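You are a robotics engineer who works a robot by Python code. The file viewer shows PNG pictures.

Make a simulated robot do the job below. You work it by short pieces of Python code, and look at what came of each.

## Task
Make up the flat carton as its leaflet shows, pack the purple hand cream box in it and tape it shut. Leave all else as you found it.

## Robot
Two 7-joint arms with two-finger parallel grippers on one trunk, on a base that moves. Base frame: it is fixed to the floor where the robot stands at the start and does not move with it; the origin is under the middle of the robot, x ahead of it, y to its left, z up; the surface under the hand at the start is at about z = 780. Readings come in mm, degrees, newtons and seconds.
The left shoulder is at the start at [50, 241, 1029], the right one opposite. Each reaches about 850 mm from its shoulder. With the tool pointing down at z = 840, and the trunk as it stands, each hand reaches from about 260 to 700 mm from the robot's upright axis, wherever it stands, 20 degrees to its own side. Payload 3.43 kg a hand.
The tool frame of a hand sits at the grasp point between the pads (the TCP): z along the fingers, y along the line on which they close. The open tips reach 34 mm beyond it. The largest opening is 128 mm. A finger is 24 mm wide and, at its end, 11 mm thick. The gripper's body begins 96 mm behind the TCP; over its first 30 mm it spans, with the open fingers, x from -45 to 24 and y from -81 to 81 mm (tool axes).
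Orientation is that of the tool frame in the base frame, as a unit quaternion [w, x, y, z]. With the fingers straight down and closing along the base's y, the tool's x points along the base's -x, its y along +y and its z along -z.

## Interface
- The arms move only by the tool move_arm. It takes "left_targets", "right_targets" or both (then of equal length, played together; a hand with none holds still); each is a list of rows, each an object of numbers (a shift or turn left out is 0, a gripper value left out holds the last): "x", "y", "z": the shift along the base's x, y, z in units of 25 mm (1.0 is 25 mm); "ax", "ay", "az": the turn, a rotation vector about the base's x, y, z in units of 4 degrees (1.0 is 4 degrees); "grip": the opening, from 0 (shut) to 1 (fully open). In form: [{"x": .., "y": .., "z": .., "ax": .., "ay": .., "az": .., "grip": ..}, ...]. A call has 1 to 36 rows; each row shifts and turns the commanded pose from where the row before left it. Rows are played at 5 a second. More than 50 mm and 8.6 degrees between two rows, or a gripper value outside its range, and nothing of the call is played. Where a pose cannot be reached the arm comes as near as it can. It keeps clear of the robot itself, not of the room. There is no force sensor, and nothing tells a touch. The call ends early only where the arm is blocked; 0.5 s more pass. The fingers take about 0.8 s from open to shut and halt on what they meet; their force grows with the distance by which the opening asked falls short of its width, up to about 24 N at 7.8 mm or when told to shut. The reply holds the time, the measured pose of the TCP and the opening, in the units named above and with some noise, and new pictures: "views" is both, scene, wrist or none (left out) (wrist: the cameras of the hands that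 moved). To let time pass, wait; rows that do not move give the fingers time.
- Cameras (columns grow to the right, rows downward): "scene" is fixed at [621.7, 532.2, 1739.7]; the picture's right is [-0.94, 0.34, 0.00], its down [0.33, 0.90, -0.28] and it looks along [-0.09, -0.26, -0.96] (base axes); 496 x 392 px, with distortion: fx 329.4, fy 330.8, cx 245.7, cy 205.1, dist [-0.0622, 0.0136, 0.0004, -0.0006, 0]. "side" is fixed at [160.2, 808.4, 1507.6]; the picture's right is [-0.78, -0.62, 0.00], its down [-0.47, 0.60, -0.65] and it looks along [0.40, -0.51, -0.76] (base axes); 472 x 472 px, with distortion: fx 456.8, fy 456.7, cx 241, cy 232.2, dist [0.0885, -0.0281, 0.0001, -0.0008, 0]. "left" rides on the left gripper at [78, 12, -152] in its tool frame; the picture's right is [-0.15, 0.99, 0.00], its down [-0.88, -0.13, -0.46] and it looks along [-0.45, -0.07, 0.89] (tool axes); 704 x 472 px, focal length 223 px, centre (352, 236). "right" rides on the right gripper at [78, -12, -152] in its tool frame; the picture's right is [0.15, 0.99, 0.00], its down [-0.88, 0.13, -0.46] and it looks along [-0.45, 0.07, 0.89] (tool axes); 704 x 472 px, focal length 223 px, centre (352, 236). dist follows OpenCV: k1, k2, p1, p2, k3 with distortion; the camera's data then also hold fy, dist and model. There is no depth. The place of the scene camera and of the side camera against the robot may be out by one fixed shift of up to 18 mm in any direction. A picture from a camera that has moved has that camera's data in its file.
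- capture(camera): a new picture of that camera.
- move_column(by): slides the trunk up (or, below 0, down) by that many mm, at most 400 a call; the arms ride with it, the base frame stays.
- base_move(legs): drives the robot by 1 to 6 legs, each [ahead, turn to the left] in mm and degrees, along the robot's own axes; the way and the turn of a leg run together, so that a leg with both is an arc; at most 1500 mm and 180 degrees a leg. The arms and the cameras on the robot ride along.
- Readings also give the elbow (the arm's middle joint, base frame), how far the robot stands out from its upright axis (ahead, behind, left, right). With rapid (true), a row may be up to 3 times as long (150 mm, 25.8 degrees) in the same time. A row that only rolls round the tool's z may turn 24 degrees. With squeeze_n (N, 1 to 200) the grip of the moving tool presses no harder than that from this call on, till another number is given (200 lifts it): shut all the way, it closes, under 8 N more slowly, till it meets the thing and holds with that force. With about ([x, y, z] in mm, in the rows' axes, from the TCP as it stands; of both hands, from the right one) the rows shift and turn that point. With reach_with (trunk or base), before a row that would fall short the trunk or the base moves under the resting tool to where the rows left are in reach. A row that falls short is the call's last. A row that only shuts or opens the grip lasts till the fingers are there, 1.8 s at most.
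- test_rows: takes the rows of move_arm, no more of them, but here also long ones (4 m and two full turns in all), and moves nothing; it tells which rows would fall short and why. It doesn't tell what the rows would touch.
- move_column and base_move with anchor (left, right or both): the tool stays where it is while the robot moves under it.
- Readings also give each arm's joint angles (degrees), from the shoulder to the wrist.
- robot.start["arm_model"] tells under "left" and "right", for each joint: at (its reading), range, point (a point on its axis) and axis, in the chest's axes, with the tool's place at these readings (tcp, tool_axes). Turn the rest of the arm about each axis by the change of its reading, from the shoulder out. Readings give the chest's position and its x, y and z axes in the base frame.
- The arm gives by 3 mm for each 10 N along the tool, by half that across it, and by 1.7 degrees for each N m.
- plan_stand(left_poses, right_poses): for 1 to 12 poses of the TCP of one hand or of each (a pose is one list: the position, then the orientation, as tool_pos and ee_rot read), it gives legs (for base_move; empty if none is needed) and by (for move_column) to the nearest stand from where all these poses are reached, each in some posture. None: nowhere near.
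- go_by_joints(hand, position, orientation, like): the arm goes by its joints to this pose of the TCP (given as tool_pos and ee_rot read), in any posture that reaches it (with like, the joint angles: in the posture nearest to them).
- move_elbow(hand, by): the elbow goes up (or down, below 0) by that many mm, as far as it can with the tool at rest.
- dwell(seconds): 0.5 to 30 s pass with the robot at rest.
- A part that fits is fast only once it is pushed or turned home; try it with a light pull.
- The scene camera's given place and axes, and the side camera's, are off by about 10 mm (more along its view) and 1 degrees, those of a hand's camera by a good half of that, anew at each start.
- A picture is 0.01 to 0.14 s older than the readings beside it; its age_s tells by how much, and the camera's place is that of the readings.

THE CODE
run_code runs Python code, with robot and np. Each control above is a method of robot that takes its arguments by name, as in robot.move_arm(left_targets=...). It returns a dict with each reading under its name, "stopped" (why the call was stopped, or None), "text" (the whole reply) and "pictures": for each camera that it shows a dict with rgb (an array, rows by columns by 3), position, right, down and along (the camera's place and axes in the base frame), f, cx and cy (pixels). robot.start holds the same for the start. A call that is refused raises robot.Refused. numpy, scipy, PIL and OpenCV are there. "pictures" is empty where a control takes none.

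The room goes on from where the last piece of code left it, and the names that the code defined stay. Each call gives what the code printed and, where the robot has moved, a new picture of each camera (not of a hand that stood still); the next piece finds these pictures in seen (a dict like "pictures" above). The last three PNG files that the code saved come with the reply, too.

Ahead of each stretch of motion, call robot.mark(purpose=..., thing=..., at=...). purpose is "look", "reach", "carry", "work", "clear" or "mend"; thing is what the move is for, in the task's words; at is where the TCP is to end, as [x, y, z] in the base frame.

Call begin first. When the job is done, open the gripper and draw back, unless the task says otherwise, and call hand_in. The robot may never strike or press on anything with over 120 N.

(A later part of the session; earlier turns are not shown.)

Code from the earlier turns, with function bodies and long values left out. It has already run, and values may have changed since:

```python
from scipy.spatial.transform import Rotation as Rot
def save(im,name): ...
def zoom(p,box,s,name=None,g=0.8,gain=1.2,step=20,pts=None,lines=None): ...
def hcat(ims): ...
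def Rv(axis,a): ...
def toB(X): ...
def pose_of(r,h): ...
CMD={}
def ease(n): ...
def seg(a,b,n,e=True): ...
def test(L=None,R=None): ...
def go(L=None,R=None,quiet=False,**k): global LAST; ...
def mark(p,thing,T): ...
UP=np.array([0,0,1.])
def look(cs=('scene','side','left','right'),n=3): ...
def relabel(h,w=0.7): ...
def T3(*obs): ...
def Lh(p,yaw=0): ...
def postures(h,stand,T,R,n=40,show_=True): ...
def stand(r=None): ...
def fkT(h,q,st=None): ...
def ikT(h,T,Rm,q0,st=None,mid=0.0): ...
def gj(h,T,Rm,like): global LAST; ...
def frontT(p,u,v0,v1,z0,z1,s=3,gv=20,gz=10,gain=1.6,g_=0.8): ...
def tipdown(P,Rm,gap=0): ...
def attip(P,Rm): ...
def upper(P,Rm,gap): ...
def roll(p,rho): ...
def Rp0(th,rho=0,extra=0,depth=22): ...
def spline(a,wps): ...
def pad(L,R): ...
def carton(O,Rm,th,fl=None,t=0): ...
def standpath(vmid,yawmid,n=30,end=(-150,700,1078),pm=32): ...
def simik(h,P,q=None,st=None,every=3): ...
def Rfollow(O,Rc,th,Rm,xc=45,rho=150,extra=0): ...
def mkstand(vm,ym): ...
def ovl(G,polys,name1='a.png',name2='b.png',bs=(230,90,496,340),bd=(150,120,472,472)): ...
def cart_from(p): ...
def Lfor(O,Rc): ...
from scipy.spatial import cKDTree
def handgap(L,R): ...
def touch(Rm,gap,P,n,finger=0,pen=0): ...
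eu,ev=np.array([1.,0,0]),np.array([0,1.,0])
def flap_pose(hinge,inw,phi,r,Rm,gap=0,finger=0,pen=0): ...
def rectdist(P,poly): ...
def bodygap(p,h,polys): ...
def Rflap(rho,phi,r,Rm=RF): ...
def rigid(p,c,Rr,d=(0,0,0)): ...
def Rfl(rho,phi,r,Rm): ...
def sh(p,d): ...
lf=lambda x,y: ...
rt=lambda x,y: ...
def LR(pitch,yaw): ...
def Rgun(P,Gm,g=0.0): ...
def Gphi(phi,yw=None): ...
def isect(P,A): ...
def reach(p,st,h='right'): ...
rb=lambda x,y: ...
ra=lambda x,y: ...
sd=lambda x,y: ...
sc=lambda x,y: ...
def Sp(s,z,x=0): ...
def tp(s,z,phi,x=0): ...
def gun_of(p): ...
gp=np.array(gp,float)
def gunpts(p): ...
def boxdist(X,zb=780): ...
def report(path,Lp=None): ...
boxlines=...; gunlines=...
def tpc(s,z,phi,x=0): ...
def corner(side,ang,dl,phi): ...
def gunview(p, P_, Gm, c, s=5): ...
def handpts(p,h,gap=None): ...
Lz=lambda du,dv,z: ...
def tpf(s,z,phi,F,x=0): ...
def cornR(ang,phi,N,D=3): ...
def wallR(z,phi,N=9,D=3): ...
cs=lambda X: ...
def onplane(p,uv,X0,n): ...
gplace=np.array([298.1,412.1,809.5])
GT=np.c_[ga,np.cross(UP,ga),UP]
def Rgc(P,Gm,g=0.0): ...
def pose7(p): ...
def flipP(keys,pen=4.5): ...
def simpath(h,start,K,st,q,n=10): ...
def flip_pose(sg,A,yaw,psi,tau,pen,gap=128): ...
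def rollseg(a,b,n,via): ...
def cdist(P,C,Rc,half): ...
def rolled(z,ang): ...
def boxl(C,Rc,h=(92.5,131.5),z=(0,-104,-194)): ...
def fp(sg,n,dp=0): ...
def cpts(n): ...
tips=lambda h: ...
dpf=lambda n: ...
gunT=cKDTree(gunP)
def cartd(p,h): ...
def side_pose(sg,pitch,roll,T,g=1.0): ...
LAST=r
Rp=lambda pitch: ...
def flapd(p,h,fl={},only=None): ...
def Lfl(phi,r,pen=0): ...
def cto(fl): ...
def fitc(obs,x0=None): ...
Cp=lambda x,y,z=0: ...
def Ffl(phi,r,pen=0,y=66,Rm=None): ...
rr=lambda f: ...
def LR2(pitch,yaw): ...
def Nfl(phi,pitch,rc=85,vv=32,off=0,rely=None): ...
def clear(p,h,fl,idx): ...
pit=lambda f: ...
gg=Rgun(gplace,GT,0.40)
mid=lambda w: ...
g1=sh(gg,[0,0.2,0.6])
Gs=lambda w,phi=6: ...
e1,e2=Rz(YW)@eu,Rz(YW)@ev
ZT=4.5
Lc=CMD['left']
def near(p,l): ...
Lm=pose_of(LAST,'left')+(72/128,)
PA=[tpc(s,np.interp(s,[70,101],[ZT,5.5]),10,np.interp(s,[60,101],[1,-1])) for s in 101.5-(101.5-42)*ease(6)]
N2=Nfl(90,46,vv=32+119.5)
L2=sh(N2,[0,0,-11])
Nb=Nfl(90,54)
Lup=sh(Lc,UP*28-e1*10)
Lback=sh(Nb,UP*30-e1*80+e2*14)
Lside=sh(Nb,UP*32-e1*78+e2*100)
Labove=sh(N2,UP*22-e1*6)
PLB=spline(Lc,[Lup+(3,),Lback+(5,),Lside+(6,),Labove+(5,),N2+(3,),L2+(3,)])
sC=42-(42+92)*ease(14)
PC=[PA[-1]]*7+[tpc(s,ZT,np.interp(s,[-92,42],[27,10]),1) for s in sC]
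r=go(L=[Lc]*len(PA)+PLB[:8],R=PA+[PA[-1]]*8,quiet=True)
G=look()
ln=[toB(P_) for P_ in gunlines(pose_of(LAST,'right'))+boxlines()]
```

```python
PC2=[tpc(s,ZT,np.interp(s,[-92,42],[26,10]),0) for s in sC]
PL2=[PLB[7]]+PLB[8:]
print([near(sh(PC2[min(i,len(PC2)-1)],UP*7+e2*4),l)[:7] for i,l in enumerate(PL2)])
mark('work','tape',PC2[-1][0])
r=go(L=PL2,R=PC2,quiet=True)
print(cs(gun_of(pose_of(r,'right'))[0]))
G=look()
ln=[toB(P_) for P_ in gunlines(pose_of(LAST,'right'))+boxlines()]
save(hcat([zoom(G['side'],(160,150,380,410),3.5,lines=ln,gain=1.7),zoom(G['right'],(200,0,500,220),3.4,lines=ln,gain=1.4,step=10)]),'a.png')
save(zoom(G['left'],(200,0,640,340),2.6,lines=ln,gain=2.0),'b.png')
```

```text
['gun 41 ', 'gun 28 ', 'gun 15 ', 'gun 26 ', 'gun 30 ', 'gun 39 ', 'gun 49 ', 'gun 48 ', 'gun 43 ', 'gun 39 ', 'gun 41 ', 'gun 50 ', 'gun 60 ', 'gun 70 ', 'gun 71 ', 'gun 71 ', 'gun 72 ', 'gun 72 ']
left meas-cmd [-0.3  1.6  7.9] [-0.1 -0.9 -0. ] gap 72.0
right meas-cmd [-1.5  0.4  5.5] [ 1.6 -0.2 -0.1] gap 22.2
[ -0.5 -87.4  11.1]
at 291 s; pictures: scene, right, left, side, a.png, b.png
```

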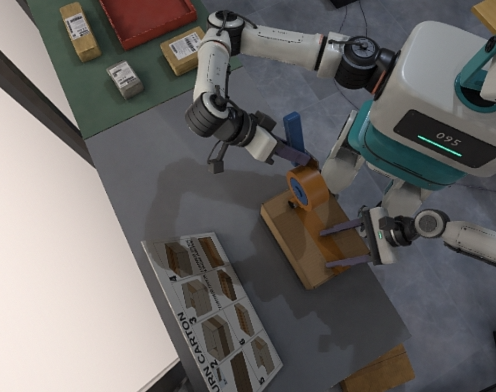

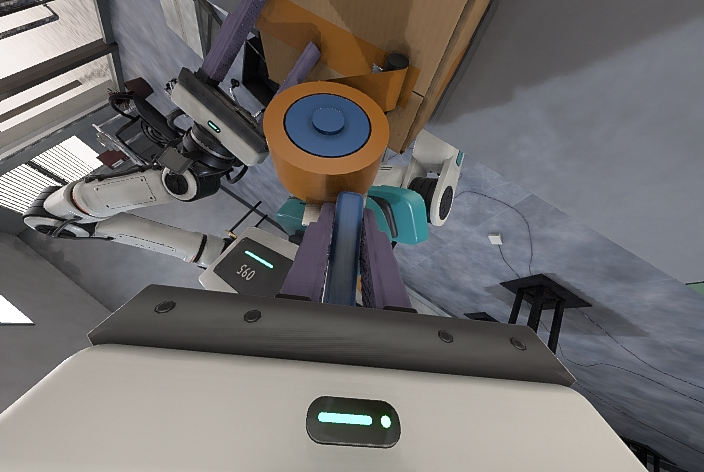

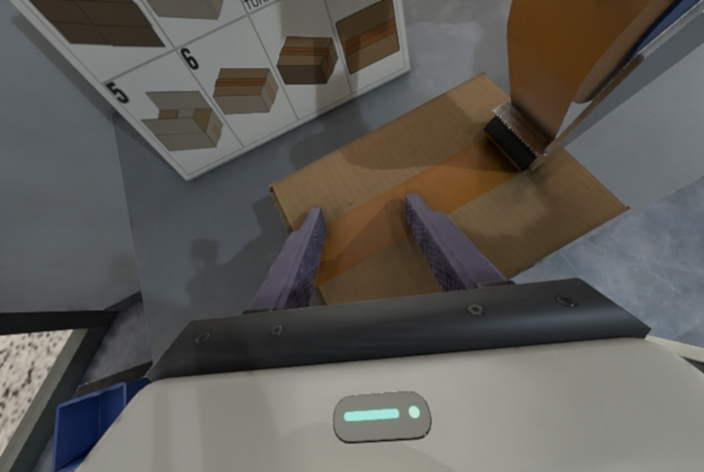

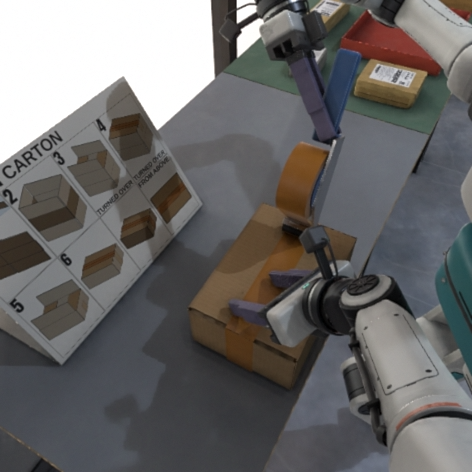

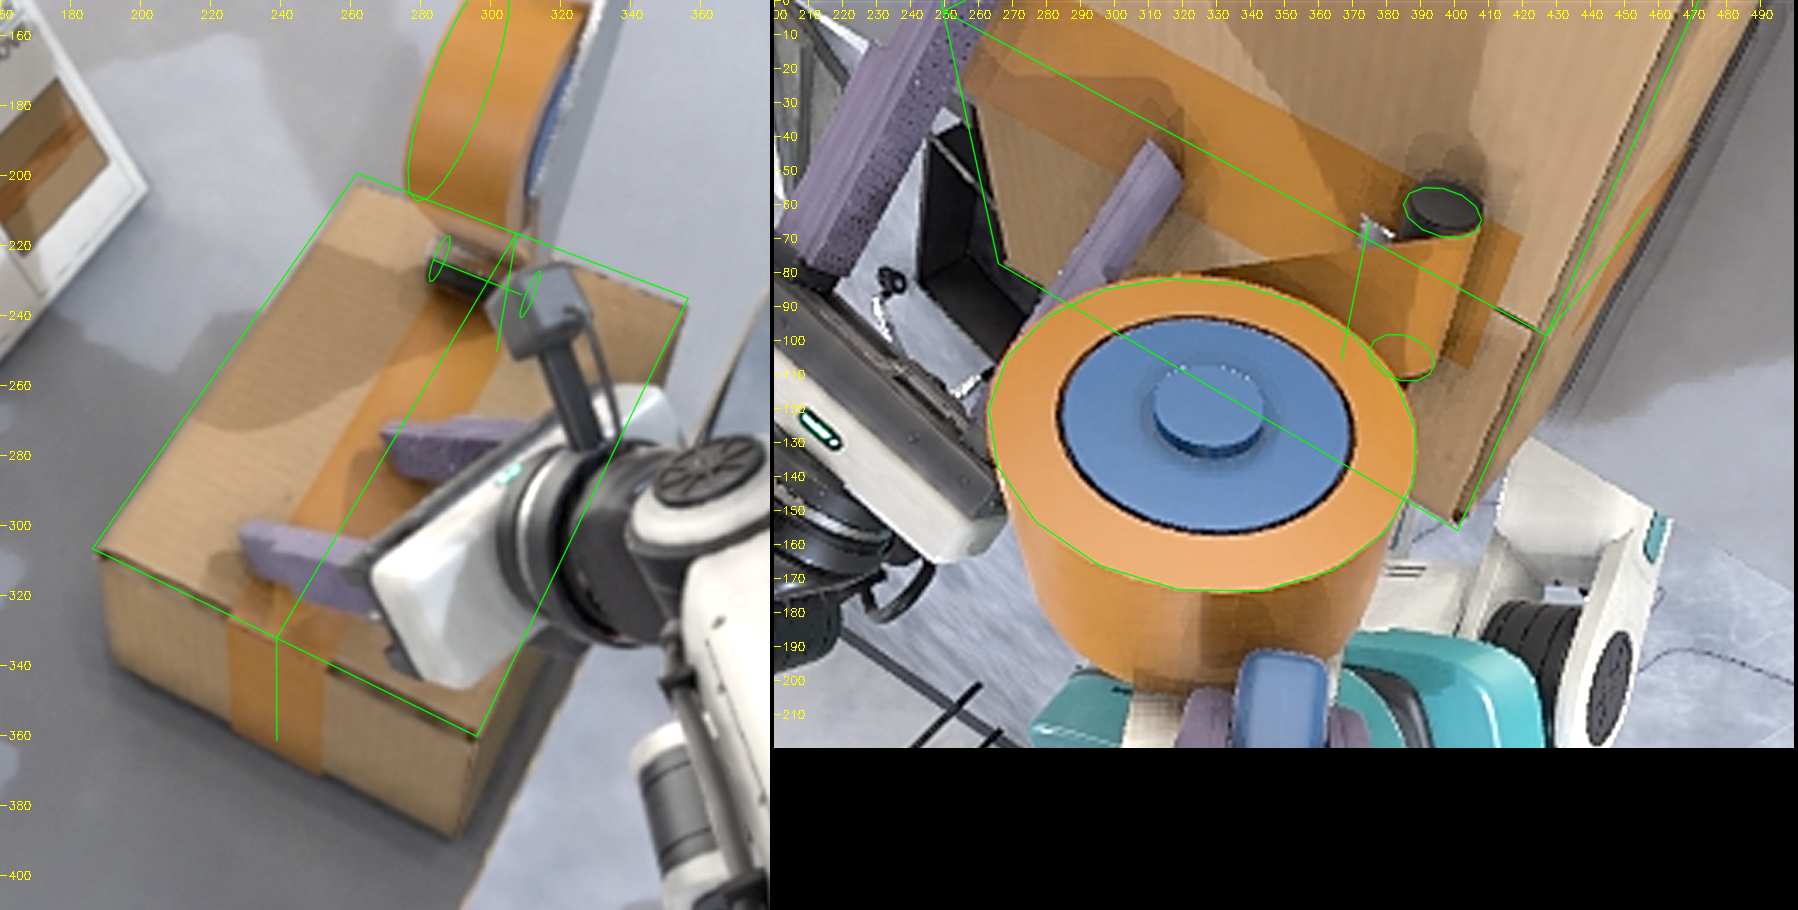

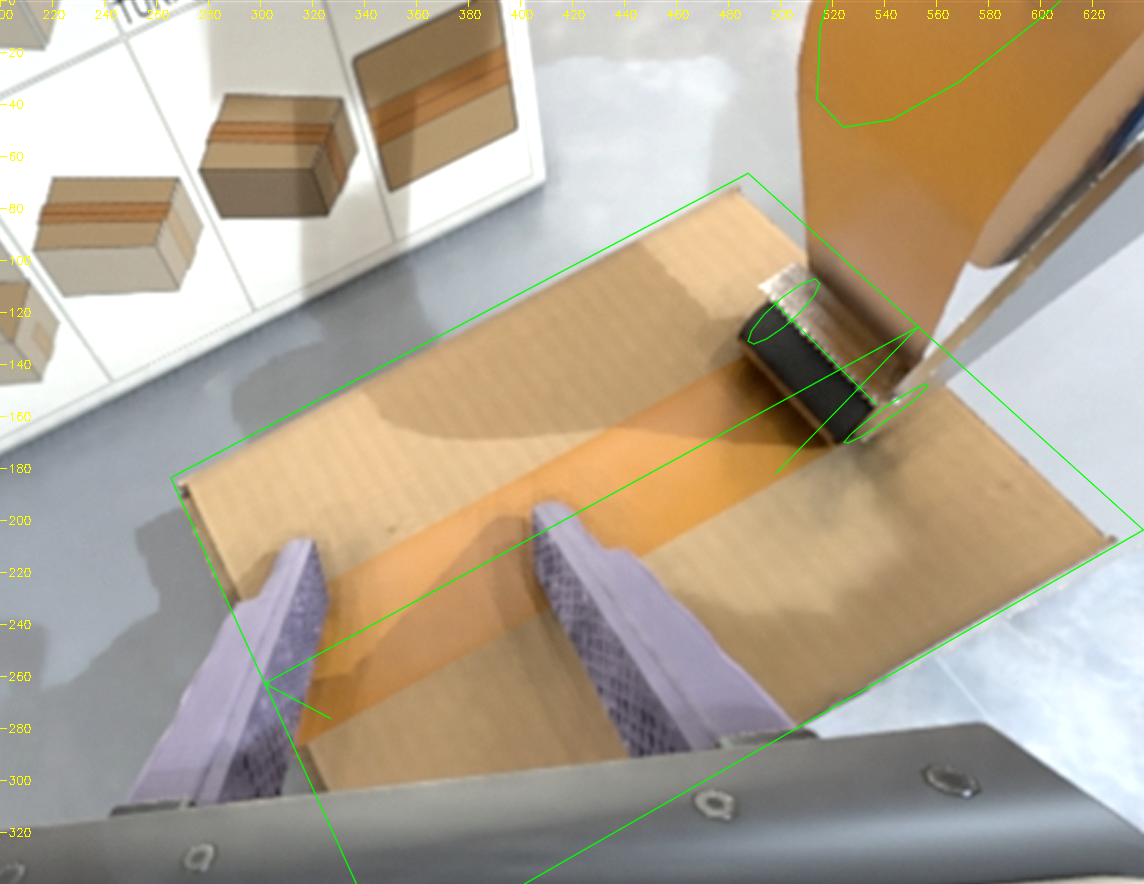

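```python
K=[(-102,4.5,26),(-114,4.5,26),(-124,5,26.5),(-130,6.5,27.5),(-133,10,30),(-135.5,11.3,34),(-139,10,39),(-142,7.5,44),(-144.3,4,49.5),(-145.5,0.5,55),(-146,-2.5,60.5),(-146,-5,66),(-145.5,-7,71),(-144,-8.5,74),(-140.5,-9.5,75),(-137,-11,75)]
P=[tpc(*k) for k in K]
Pw=[tpc(-136.5,z,75) for z in (-16,-23,-31,-39,-46,-51)]
Pc=[tpc(-136.5,-51,f) for f in (68,60,52,44,36)]
simik('right',P+Pw+Pc)
if test(R=P+Pw+Pc):
    mark('work','tape',Pw[-1][0]); r=go(R=P,quiet=True)
    print(cs(gun_of(pose_of(r,'right'))[0]))
    G=look()
    ln=[toB(P_) for P_ in gunlines(pose_of(LAST,'right'))+boxlines()]
    save(hcat([zoom(G['scene'],(220,130,360,260),5.5,lines=ln,gain=1.7),zoom(G['right'],(300,0,480,160),5,lines=ln,gain=1.4,step=10)]),'a.png')
```

```text
[ 126.  440. 1083.] [ 90  84 -68 106 -35 108  63] 0.0
[ 127.  404. 1080.] [ 88  93 -69 105 -32 109  51] 0.0
[ 129.  350. 1043.] [ 83 105 -80 102 -28 107  22] 0.0
[130. 310. 991.] [ 81 108 -96  93 -23 108  -7] 0.0
[131. 301. 959.] [  80  105 -107   87  -19  108  -23] 0.0
[131. 305. 945.] [  80  103 -109   86  -19  107  -25] 0.0
[131. 305. 922.] [  78  101 -112   84  -19  105  -30] 0.0
[130. 332. 962.] [ 81 106 -98  96 -28 102  -4] 0.0
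[ 127.  397. 1014.] [ 84  97 -79 108 -36 102  38] 0.0
right 27 max 28 mm 8.0 deg
every row is in reach
left meas-cmd [-0.2  1.6  8. ] [-0.2 -0.8 -0.2] gap 72.0
right meas-cmd [-0.8 -4.6  0. ] [-1.8 -0.1  0.1] gap 22.1
[  -1.4 -145.5  -17.3]
at 294 s; pictures: scene, right, side, a.png
```

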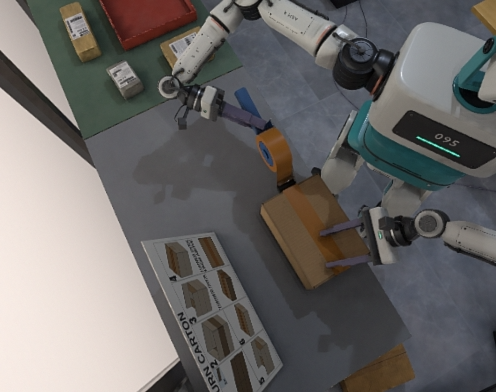

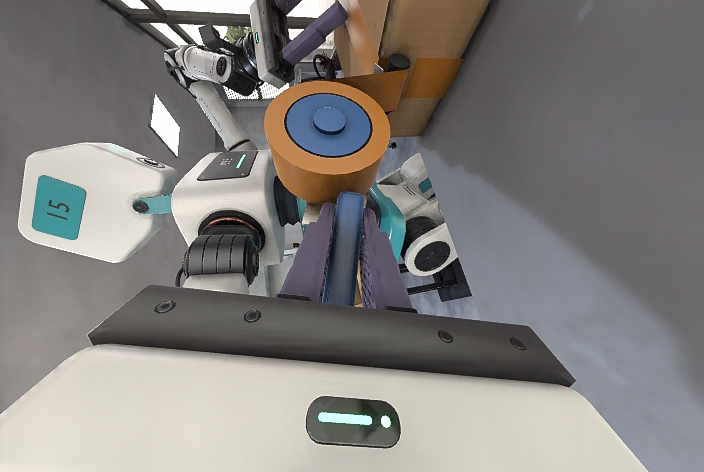

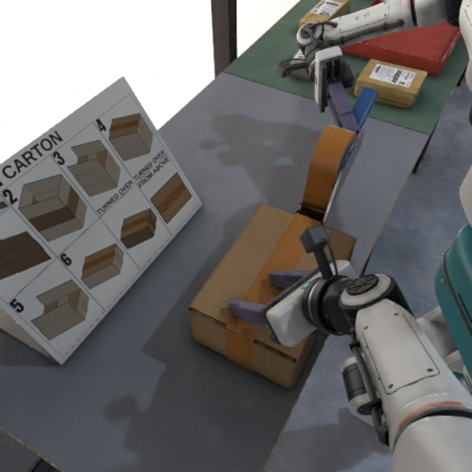

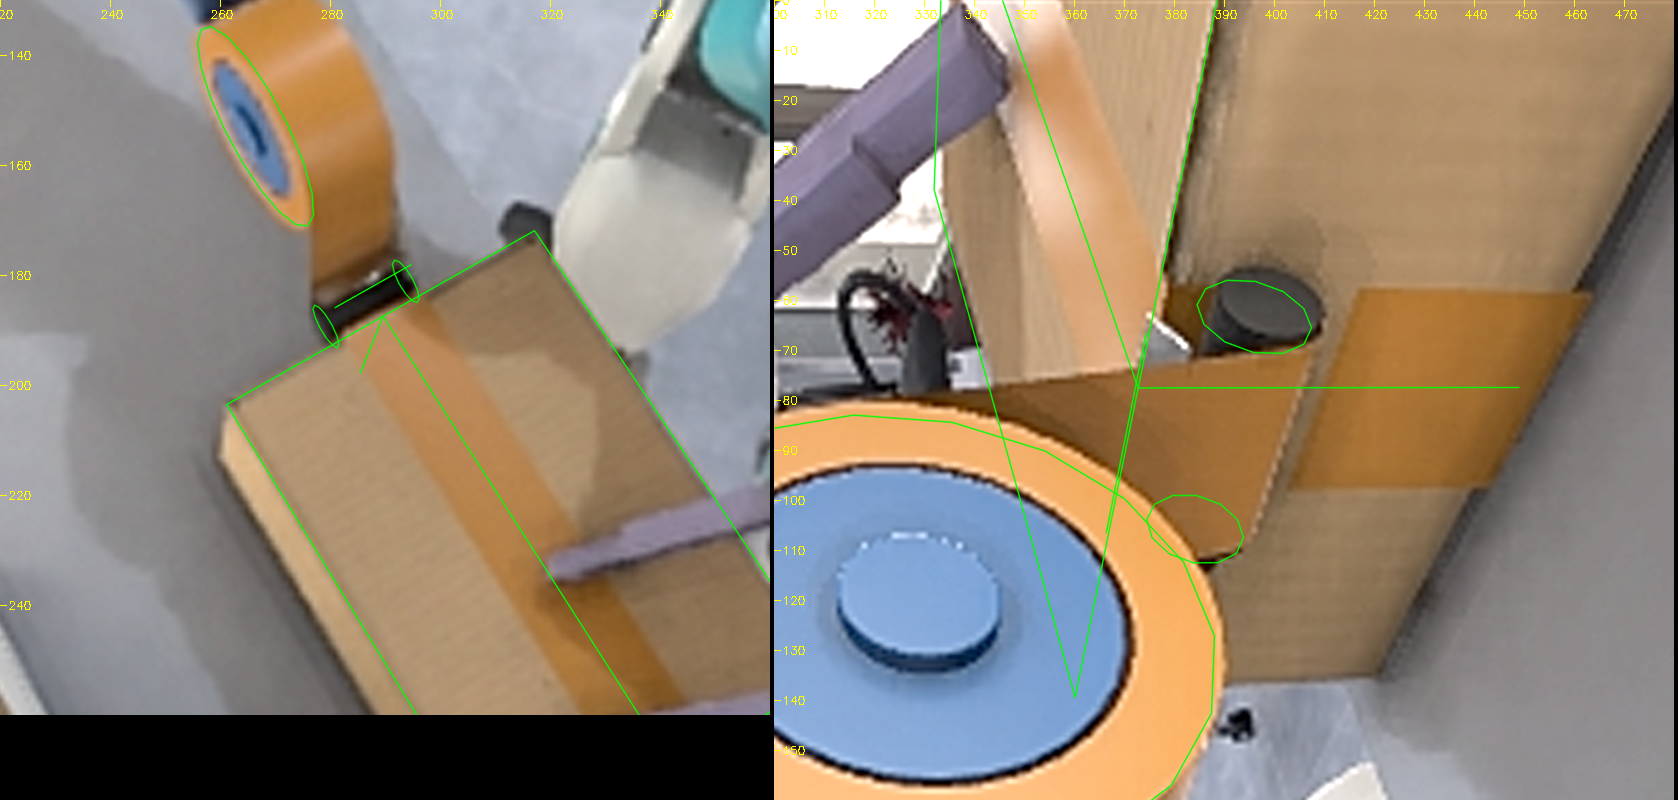

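```python
Pw=[tpc(-136.5,z,75) for z in (-16,-23,-31,-39,-45,-49)]
r=go(R=Pw,quiet=True)
print(cs(gun_of(pose_of(r,'right'))[0]))
G=look()
ln=[toB(P_) for P_ in gunlines(pose_of(LAST,'right'))+boxlines()]
save(zoom(G['right'],(300,0,480,160),5,lines=ln,gain=1.4,step=10),'a.png')
```

```text
left meas-cmd [-0.2  1.6  8. ] [-0.2 -0.8 -0.2] gap 72.0
right meas-cmd [-0.9 -4.7 -1.4] [-2.1 -0.1  0.1] gap 22.1
[  -1.4 -145.5  -57.6]
at 296 s; pictures: scene, right, side, a.png
```

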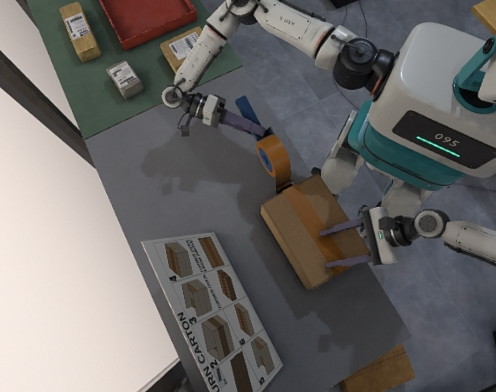

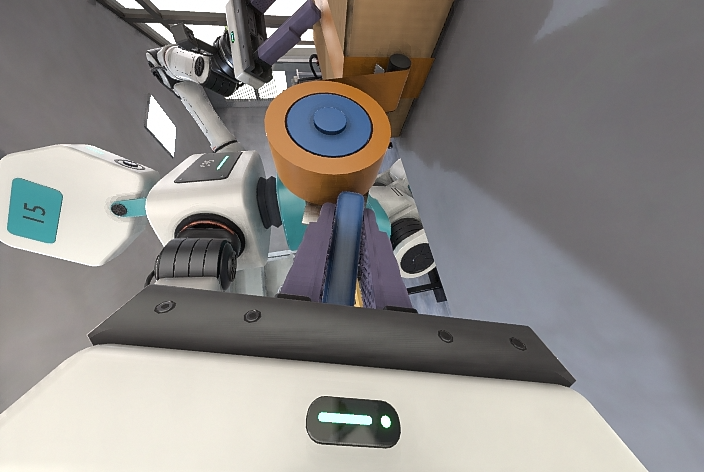

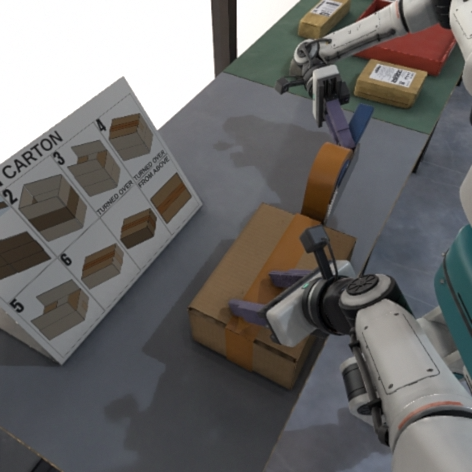

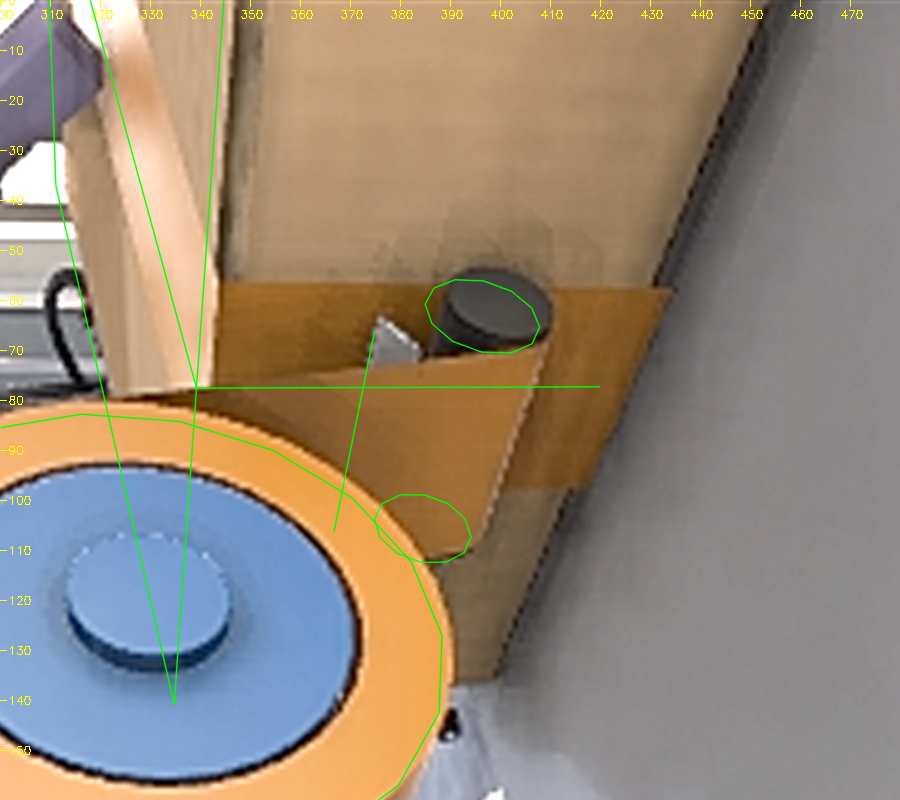

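```python
Pc=[tpc(*k) for k in [(-136.5,-48.3,71),(-136.2,-47.3,65),(-135.5,-46.3,58.5),(-134.5,-45.3,52),(-133.3,-44.5,46),(-132.3,-44,41),(-132,-44,37.5),(-132,-44,36)]]
if test(R=Pc):
    r=go(R=Pc,quiet=True)
    P_,Gm=gun_of(pose_of(r,'right')); print(cs(P_),'blade',cs(P_+Gm@[7.5,-22.3,0]),'roll',cs(P_+Gm@[104,-57.5,0]))
    G=look()
    ln=[toB(P_) for P_ in gunlines(pose_of(LAST,'right'))+boxlines()]
    save(zoom(G['right'],(300,0,480,160),5,lines=ln,gain=1.4,step=10),'a.png')
```

```text
right 8 max 24 mm 6.5 deg
every row is in reach
left meas-cmd [-0.2  1.6  7.9] [-0.2 -0.8 -0.2] gap 72.0
right meas-cmd [-0.5 -4.  -0.3] [-2.7 -0.1  0.5] gap 22.4
[  -1.4 -145.6  -48.9] blade [  -1.5 -131.1  -30.4] roll [  -1.3 -154.8   69.6]
at 298 s; pictures: scene, right, side, a.png
```

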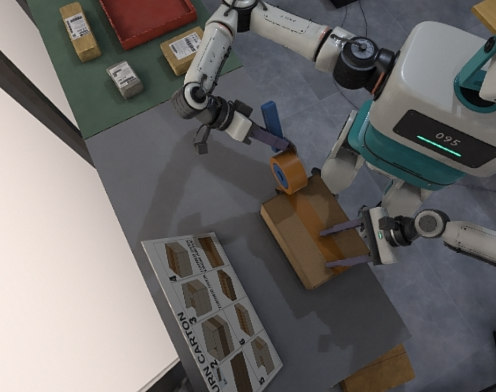

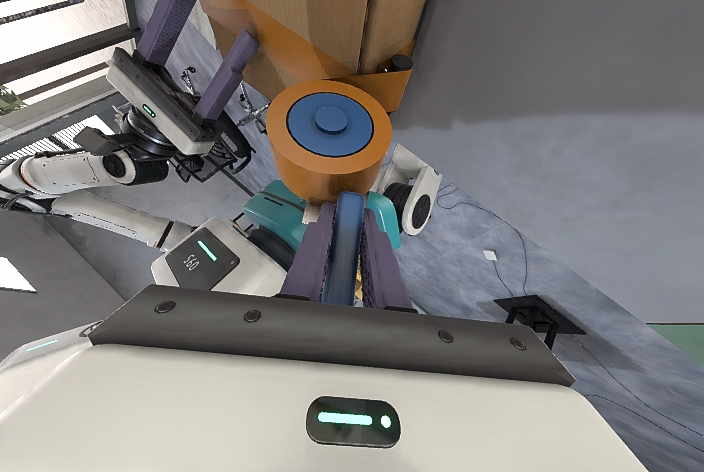

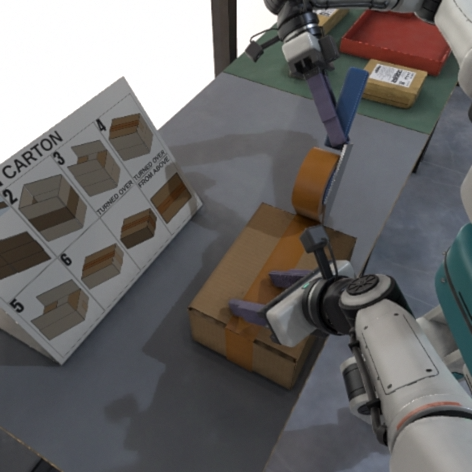

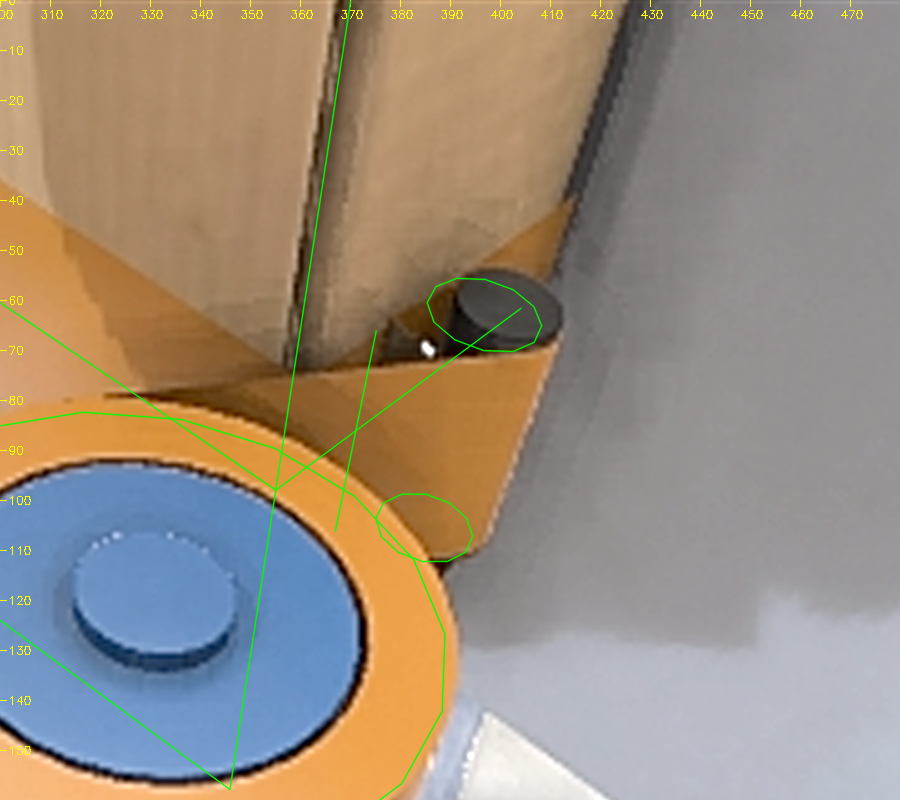

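```python
pb=tpc(-175,-46,36)
mark('work','tape',pb[0]); r=go(R=seg(CMD['right'],pb,6),quiet=True)
print(cs(gun_of(pose_of(r,'right'))[0]))
G=look()
save(hcat([zoom(G['right'],(280,0,460,160),5,gain=1.6,step=10),zoom(G['scene'],(240,140,340,230),8,gain=1.7)]),'a.png')
```

```text
left meas-cmd [-0.2  1.6  7.9] [-0.3 -0.8 -0.1] gap 72.0
right meas-cmd [ 0.5 -0.8  0.5] [-0.2 -0.1  0. ] gap 21.5
[   0.6 -177.5  -46.4]
at 299 s; pictures: scene, right, side, a.png
```

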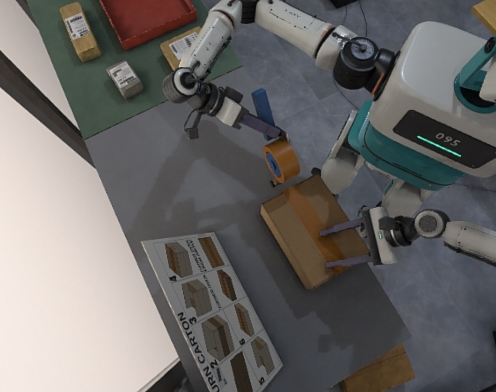

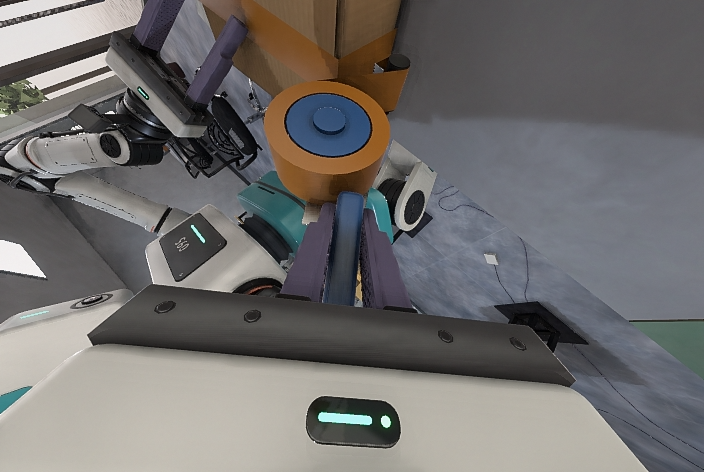

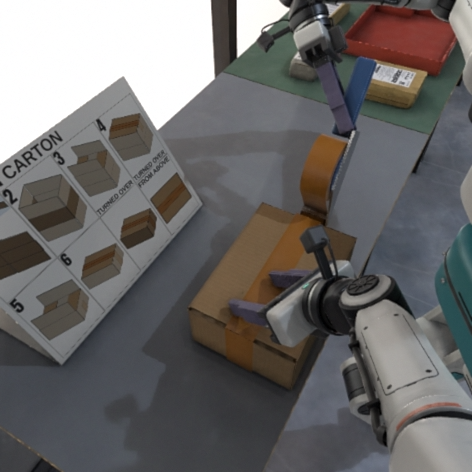

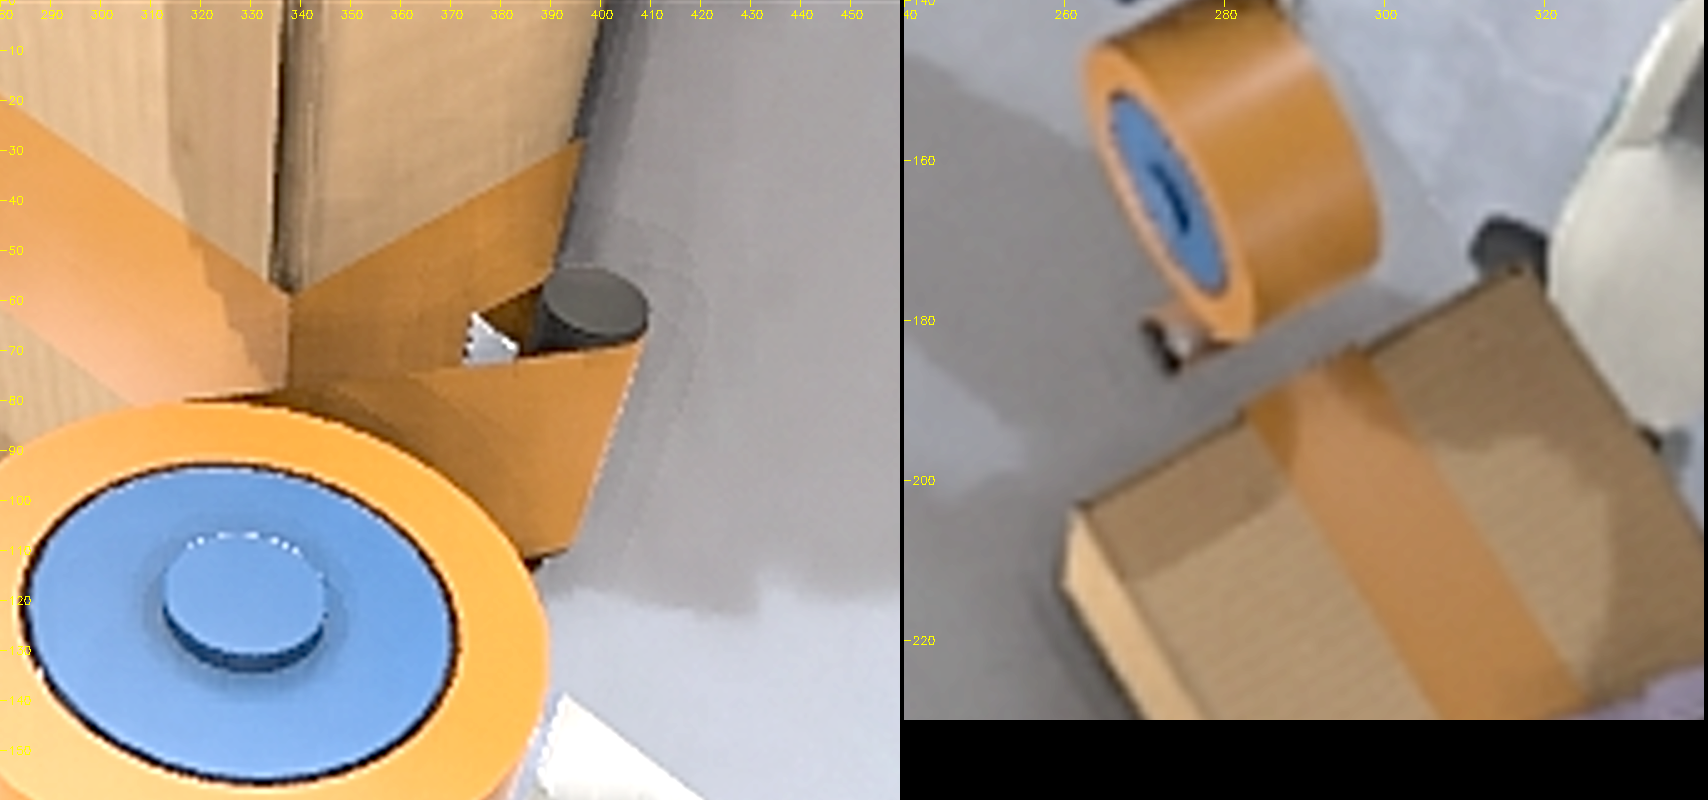

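```python
Gb=lambda w:Rot.from_rotvec(w*Rot.from_matrix(Gphi(36)@GT.T).as_rotvec()).as_matrix()@GT
gdn=(g1[0],g1[1],0.0)
P=spline(CMD['right'],[Rgun([150,428,868],Gb(0.85))+(4,),Rgun([235,412,880],Gb(0.35))+(8,),sh(gdn,[-3,0,38])+(7,),sh(gdn,[0,0,4])+(5,)])
c=CMD['left']; Lend=(c[0]+[-35,70,135],c[1],1.0)
PL=spline(c,[(c[0]+[-2,1,35],c[1],c[2],4),Lend+(9,)])
report(P,PL); print([int(gunpts(p)[:,2].min()) for p in P],[int(boxdist(handpts(p,'left')[0])) for p in PL])
simik('right',P)
if test(L=PL,R=P):
    mark('carry','tape gun',gdn[0]); r=go(L=PL,R=P)
    print(gun_of(pose_of(r,'right'))[0])
```

```text
0 [123. 445. 845.] box 35 L 165 leaf 218 reach 404
1 [131. 439. 853.] box 41 L 176 leaf 213 reach 407
2 [140. 433. 861.] box 47 L 187 leaf 208 reach 410
3 [150. 428. 868.] box 52 L 196 leaf 203 reach 413
4 [161. 424. 872.] box 56 L 206 leaf 197 reach 416
5 [173. 421. 875.] box 58 L 219 leaf 190 reach 420
6 [185. 418. 876.] box 61 L 234 leaf 183 reach 425
7 [197. 416. 878.] box 63 L 252 leaf 177 reach 431
8 [208. 414. 879.] box 67 L 271 leaf 171 reach 438
9 [218. 413. 880.] box 71 L 291 leaf 166 reach 446
10 [227. 412. 880.] box 74 L 309 leaf 162 reach 454
11 [235. 412. 880.] box 77 L 325 leaf 157 reach 462
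12 [245. 413. 879.] box 79 L 337 leaf 151 reach 473
13 [256. 414. 877.] box 83 L 342 leaf 138 reach 488
14 [268. 415. 874.] box 88 L 348 leaf 125 reach 505
15 [278. 415. 870.] box 95 L 355 leaf 114 reach 524
16 [286. 414. 864.] box 101 L 363 leaf 104 reach 541
17 [292. 413. 857.] box 107 L 369 leaf 96 reach 555
18 [295. 412. 848.] box 109 L 375 leaf 91 reach 562
19 [296. 412. 839.] box 110 L 379 leaf 88 reach 565
20 [297. 412. 831.] box 110 L 383 leaf 84 reach 568
21 [297. 412. 824.] box 111 L 387 leaf 82 reach 570
22 [298. 412. 818.] box 111 L 390 leaf 81 reach 572
23 [298. 412. 814.] box 111 L 392 leaf 81 reach 573
[831, 838, 845, 850, 852, 852, 852, 852, 851, 851, 850, 849, 848, 846, 844, 840, 835, 828, 820, 811, 802, 795, 789, 786] [-5, 3, 13, 23, 34, 46, 59, 72, 85, 98, 108, 117, 123]
[ 136.  326. 1031.] [ 89 105 -78 103 -39 112  23] 0.0
[ 150.  290. 1026.] [ 92 109 -79 101 -44 114   3] 0.0
[174. 253. 995.] [ 96 114 -85  96 -51 111 -27] 0.0
[203. 229. 957.] [101 115 -94  89 -54 105 -54] 0.0
[251. 218. 913.] [ 106  111 -107   76  -51   98  -84] 0.0
[297. 212. 867.] [ 112  100 -129   57  -37   93 -114] 0.0
[303. 212. 839.] [ 111   94 -142   51  -24   90 -124] 0.0
[305. 212. 822.] [ 104   90 -147   48  -14   88 -130] 0.0
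left 24 max 18 mm 0.0 deg
right 24 max 25 mm 7.4 deg
every row is in reach
t 305.1 stopped None
left T [  62.1  764.2 1043.2] z [0.66, -0.23, -0.72] x [0.67, -0.25, 0.7] gap 128.2 q [ 141   31 -125  128  -90   26   46] el [-312.9  982.4 1335.7]
right T [303.4 213.  821.9] z [-0.14, 0.75, -0.64] x [-0.13, 0.63, 0.77] gap 21.5 q [  86   91 -128   50  -16   87 -129] el [  83.9  118.1 1114.2]
base [-281.1  530.7 1130.2] hd 34.7
left meas-cmd [-0.4 -0.4 -0.2] [ 0.3 -0.2 -0. ] gap 128.2
right meas-cmd [-1.2  1.4 -0.6] [-0.1 -0.3 -0. ] gap 21.5
[297.1 413.6 813.1]
at 305 s; pictures: scene, right, left, side
```

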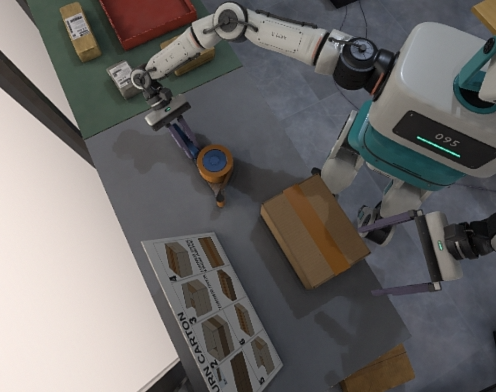

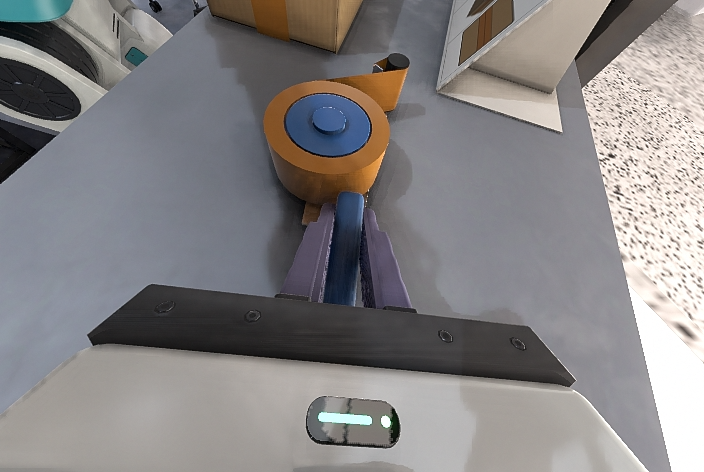

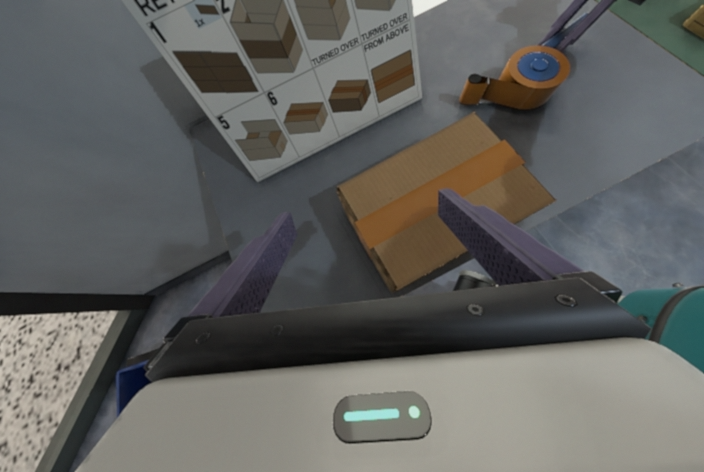

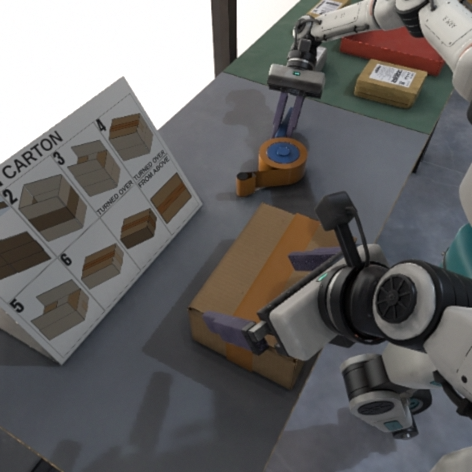

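```python
a=sh(CMD['right'],[0.6,-0.6,-3.8]); b=(a[0],a[1],0.40)
Rend=(np.array([262,240,950.]),Rv(eu,12)@a[1],1.0)
P=[b]+spline(b,[(a[0]+[0,-4,50],a[1],0.5,4),Rend+(6,)])
print([int(gunT.query(handpts(p,'right')[0])[0].min()) for p in P])
if test(R=[a]+P):
    r=go(R=seg(CMD['right'],a,2),quiet=True)
    mark('clear','tape gun',Rend[0]); r=go(R=P)
G=look()
ln=[toB(P_) for P_ in gunlines(gg)]
save(hcat([zoom(G['scene'],(110,120,400,310),3.4,gain=1.5,pts=[toB(gplace)]),zoom(G['side'],(150,90,380,410),2.6,gain=1.6,pts=[toB(gplace)])]),'a.png')
save(hcat([zoom(G['right'],(190,0,450,300),3.2,gain=1.4,lines=ln),zoom(G['left'],(320,90,580,310),3.6,gain=2.0)]),'b.png')
```

```text
[8, 9, 12, 12, 22, 30, 37, 51, 66, 79, 88]
right 12 max 20 mm 2.8 deg
every row is in reach
left meas-cmd [-0.3 -0.4 -0. ] [ 0.3 -0.2 -0. ] gap 128.2
right meas-cmd [-0.1  1.1  1.4] [-0.2 -0.2 -0.1] gap 21.5
t 309.5 stopped None
left T [  61.9  764.2 1043.4] z [0.66, -0.23, -0.72] x [0.67, -0.25, 0.7] gap 128.2 q [ 141   31 -125  128  -90   26   46] el [-312.9  982.4 1335.7]
right T [260.3 240.  949.1] z [-0.14, 0.87, -0.47] x [-0.12, 0.45, 0.88] gap 127.7 q [  93  109 -105   71  -27   95 -109] el [   4.2   73.2 1121.8]
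base [-281.1  530.7 1130.2] hd 34.7
left meas-cmd [-0.6 -0.4 -0. ] [ 0.3 -0.2 -0. ] gap 128.2
right meas-cmd [-1.7 -0.  -0.9] [-0.   0.1 -0.1] gap 127.7
at 310 s; pictures: scene, right, side, a.png, b.png
```

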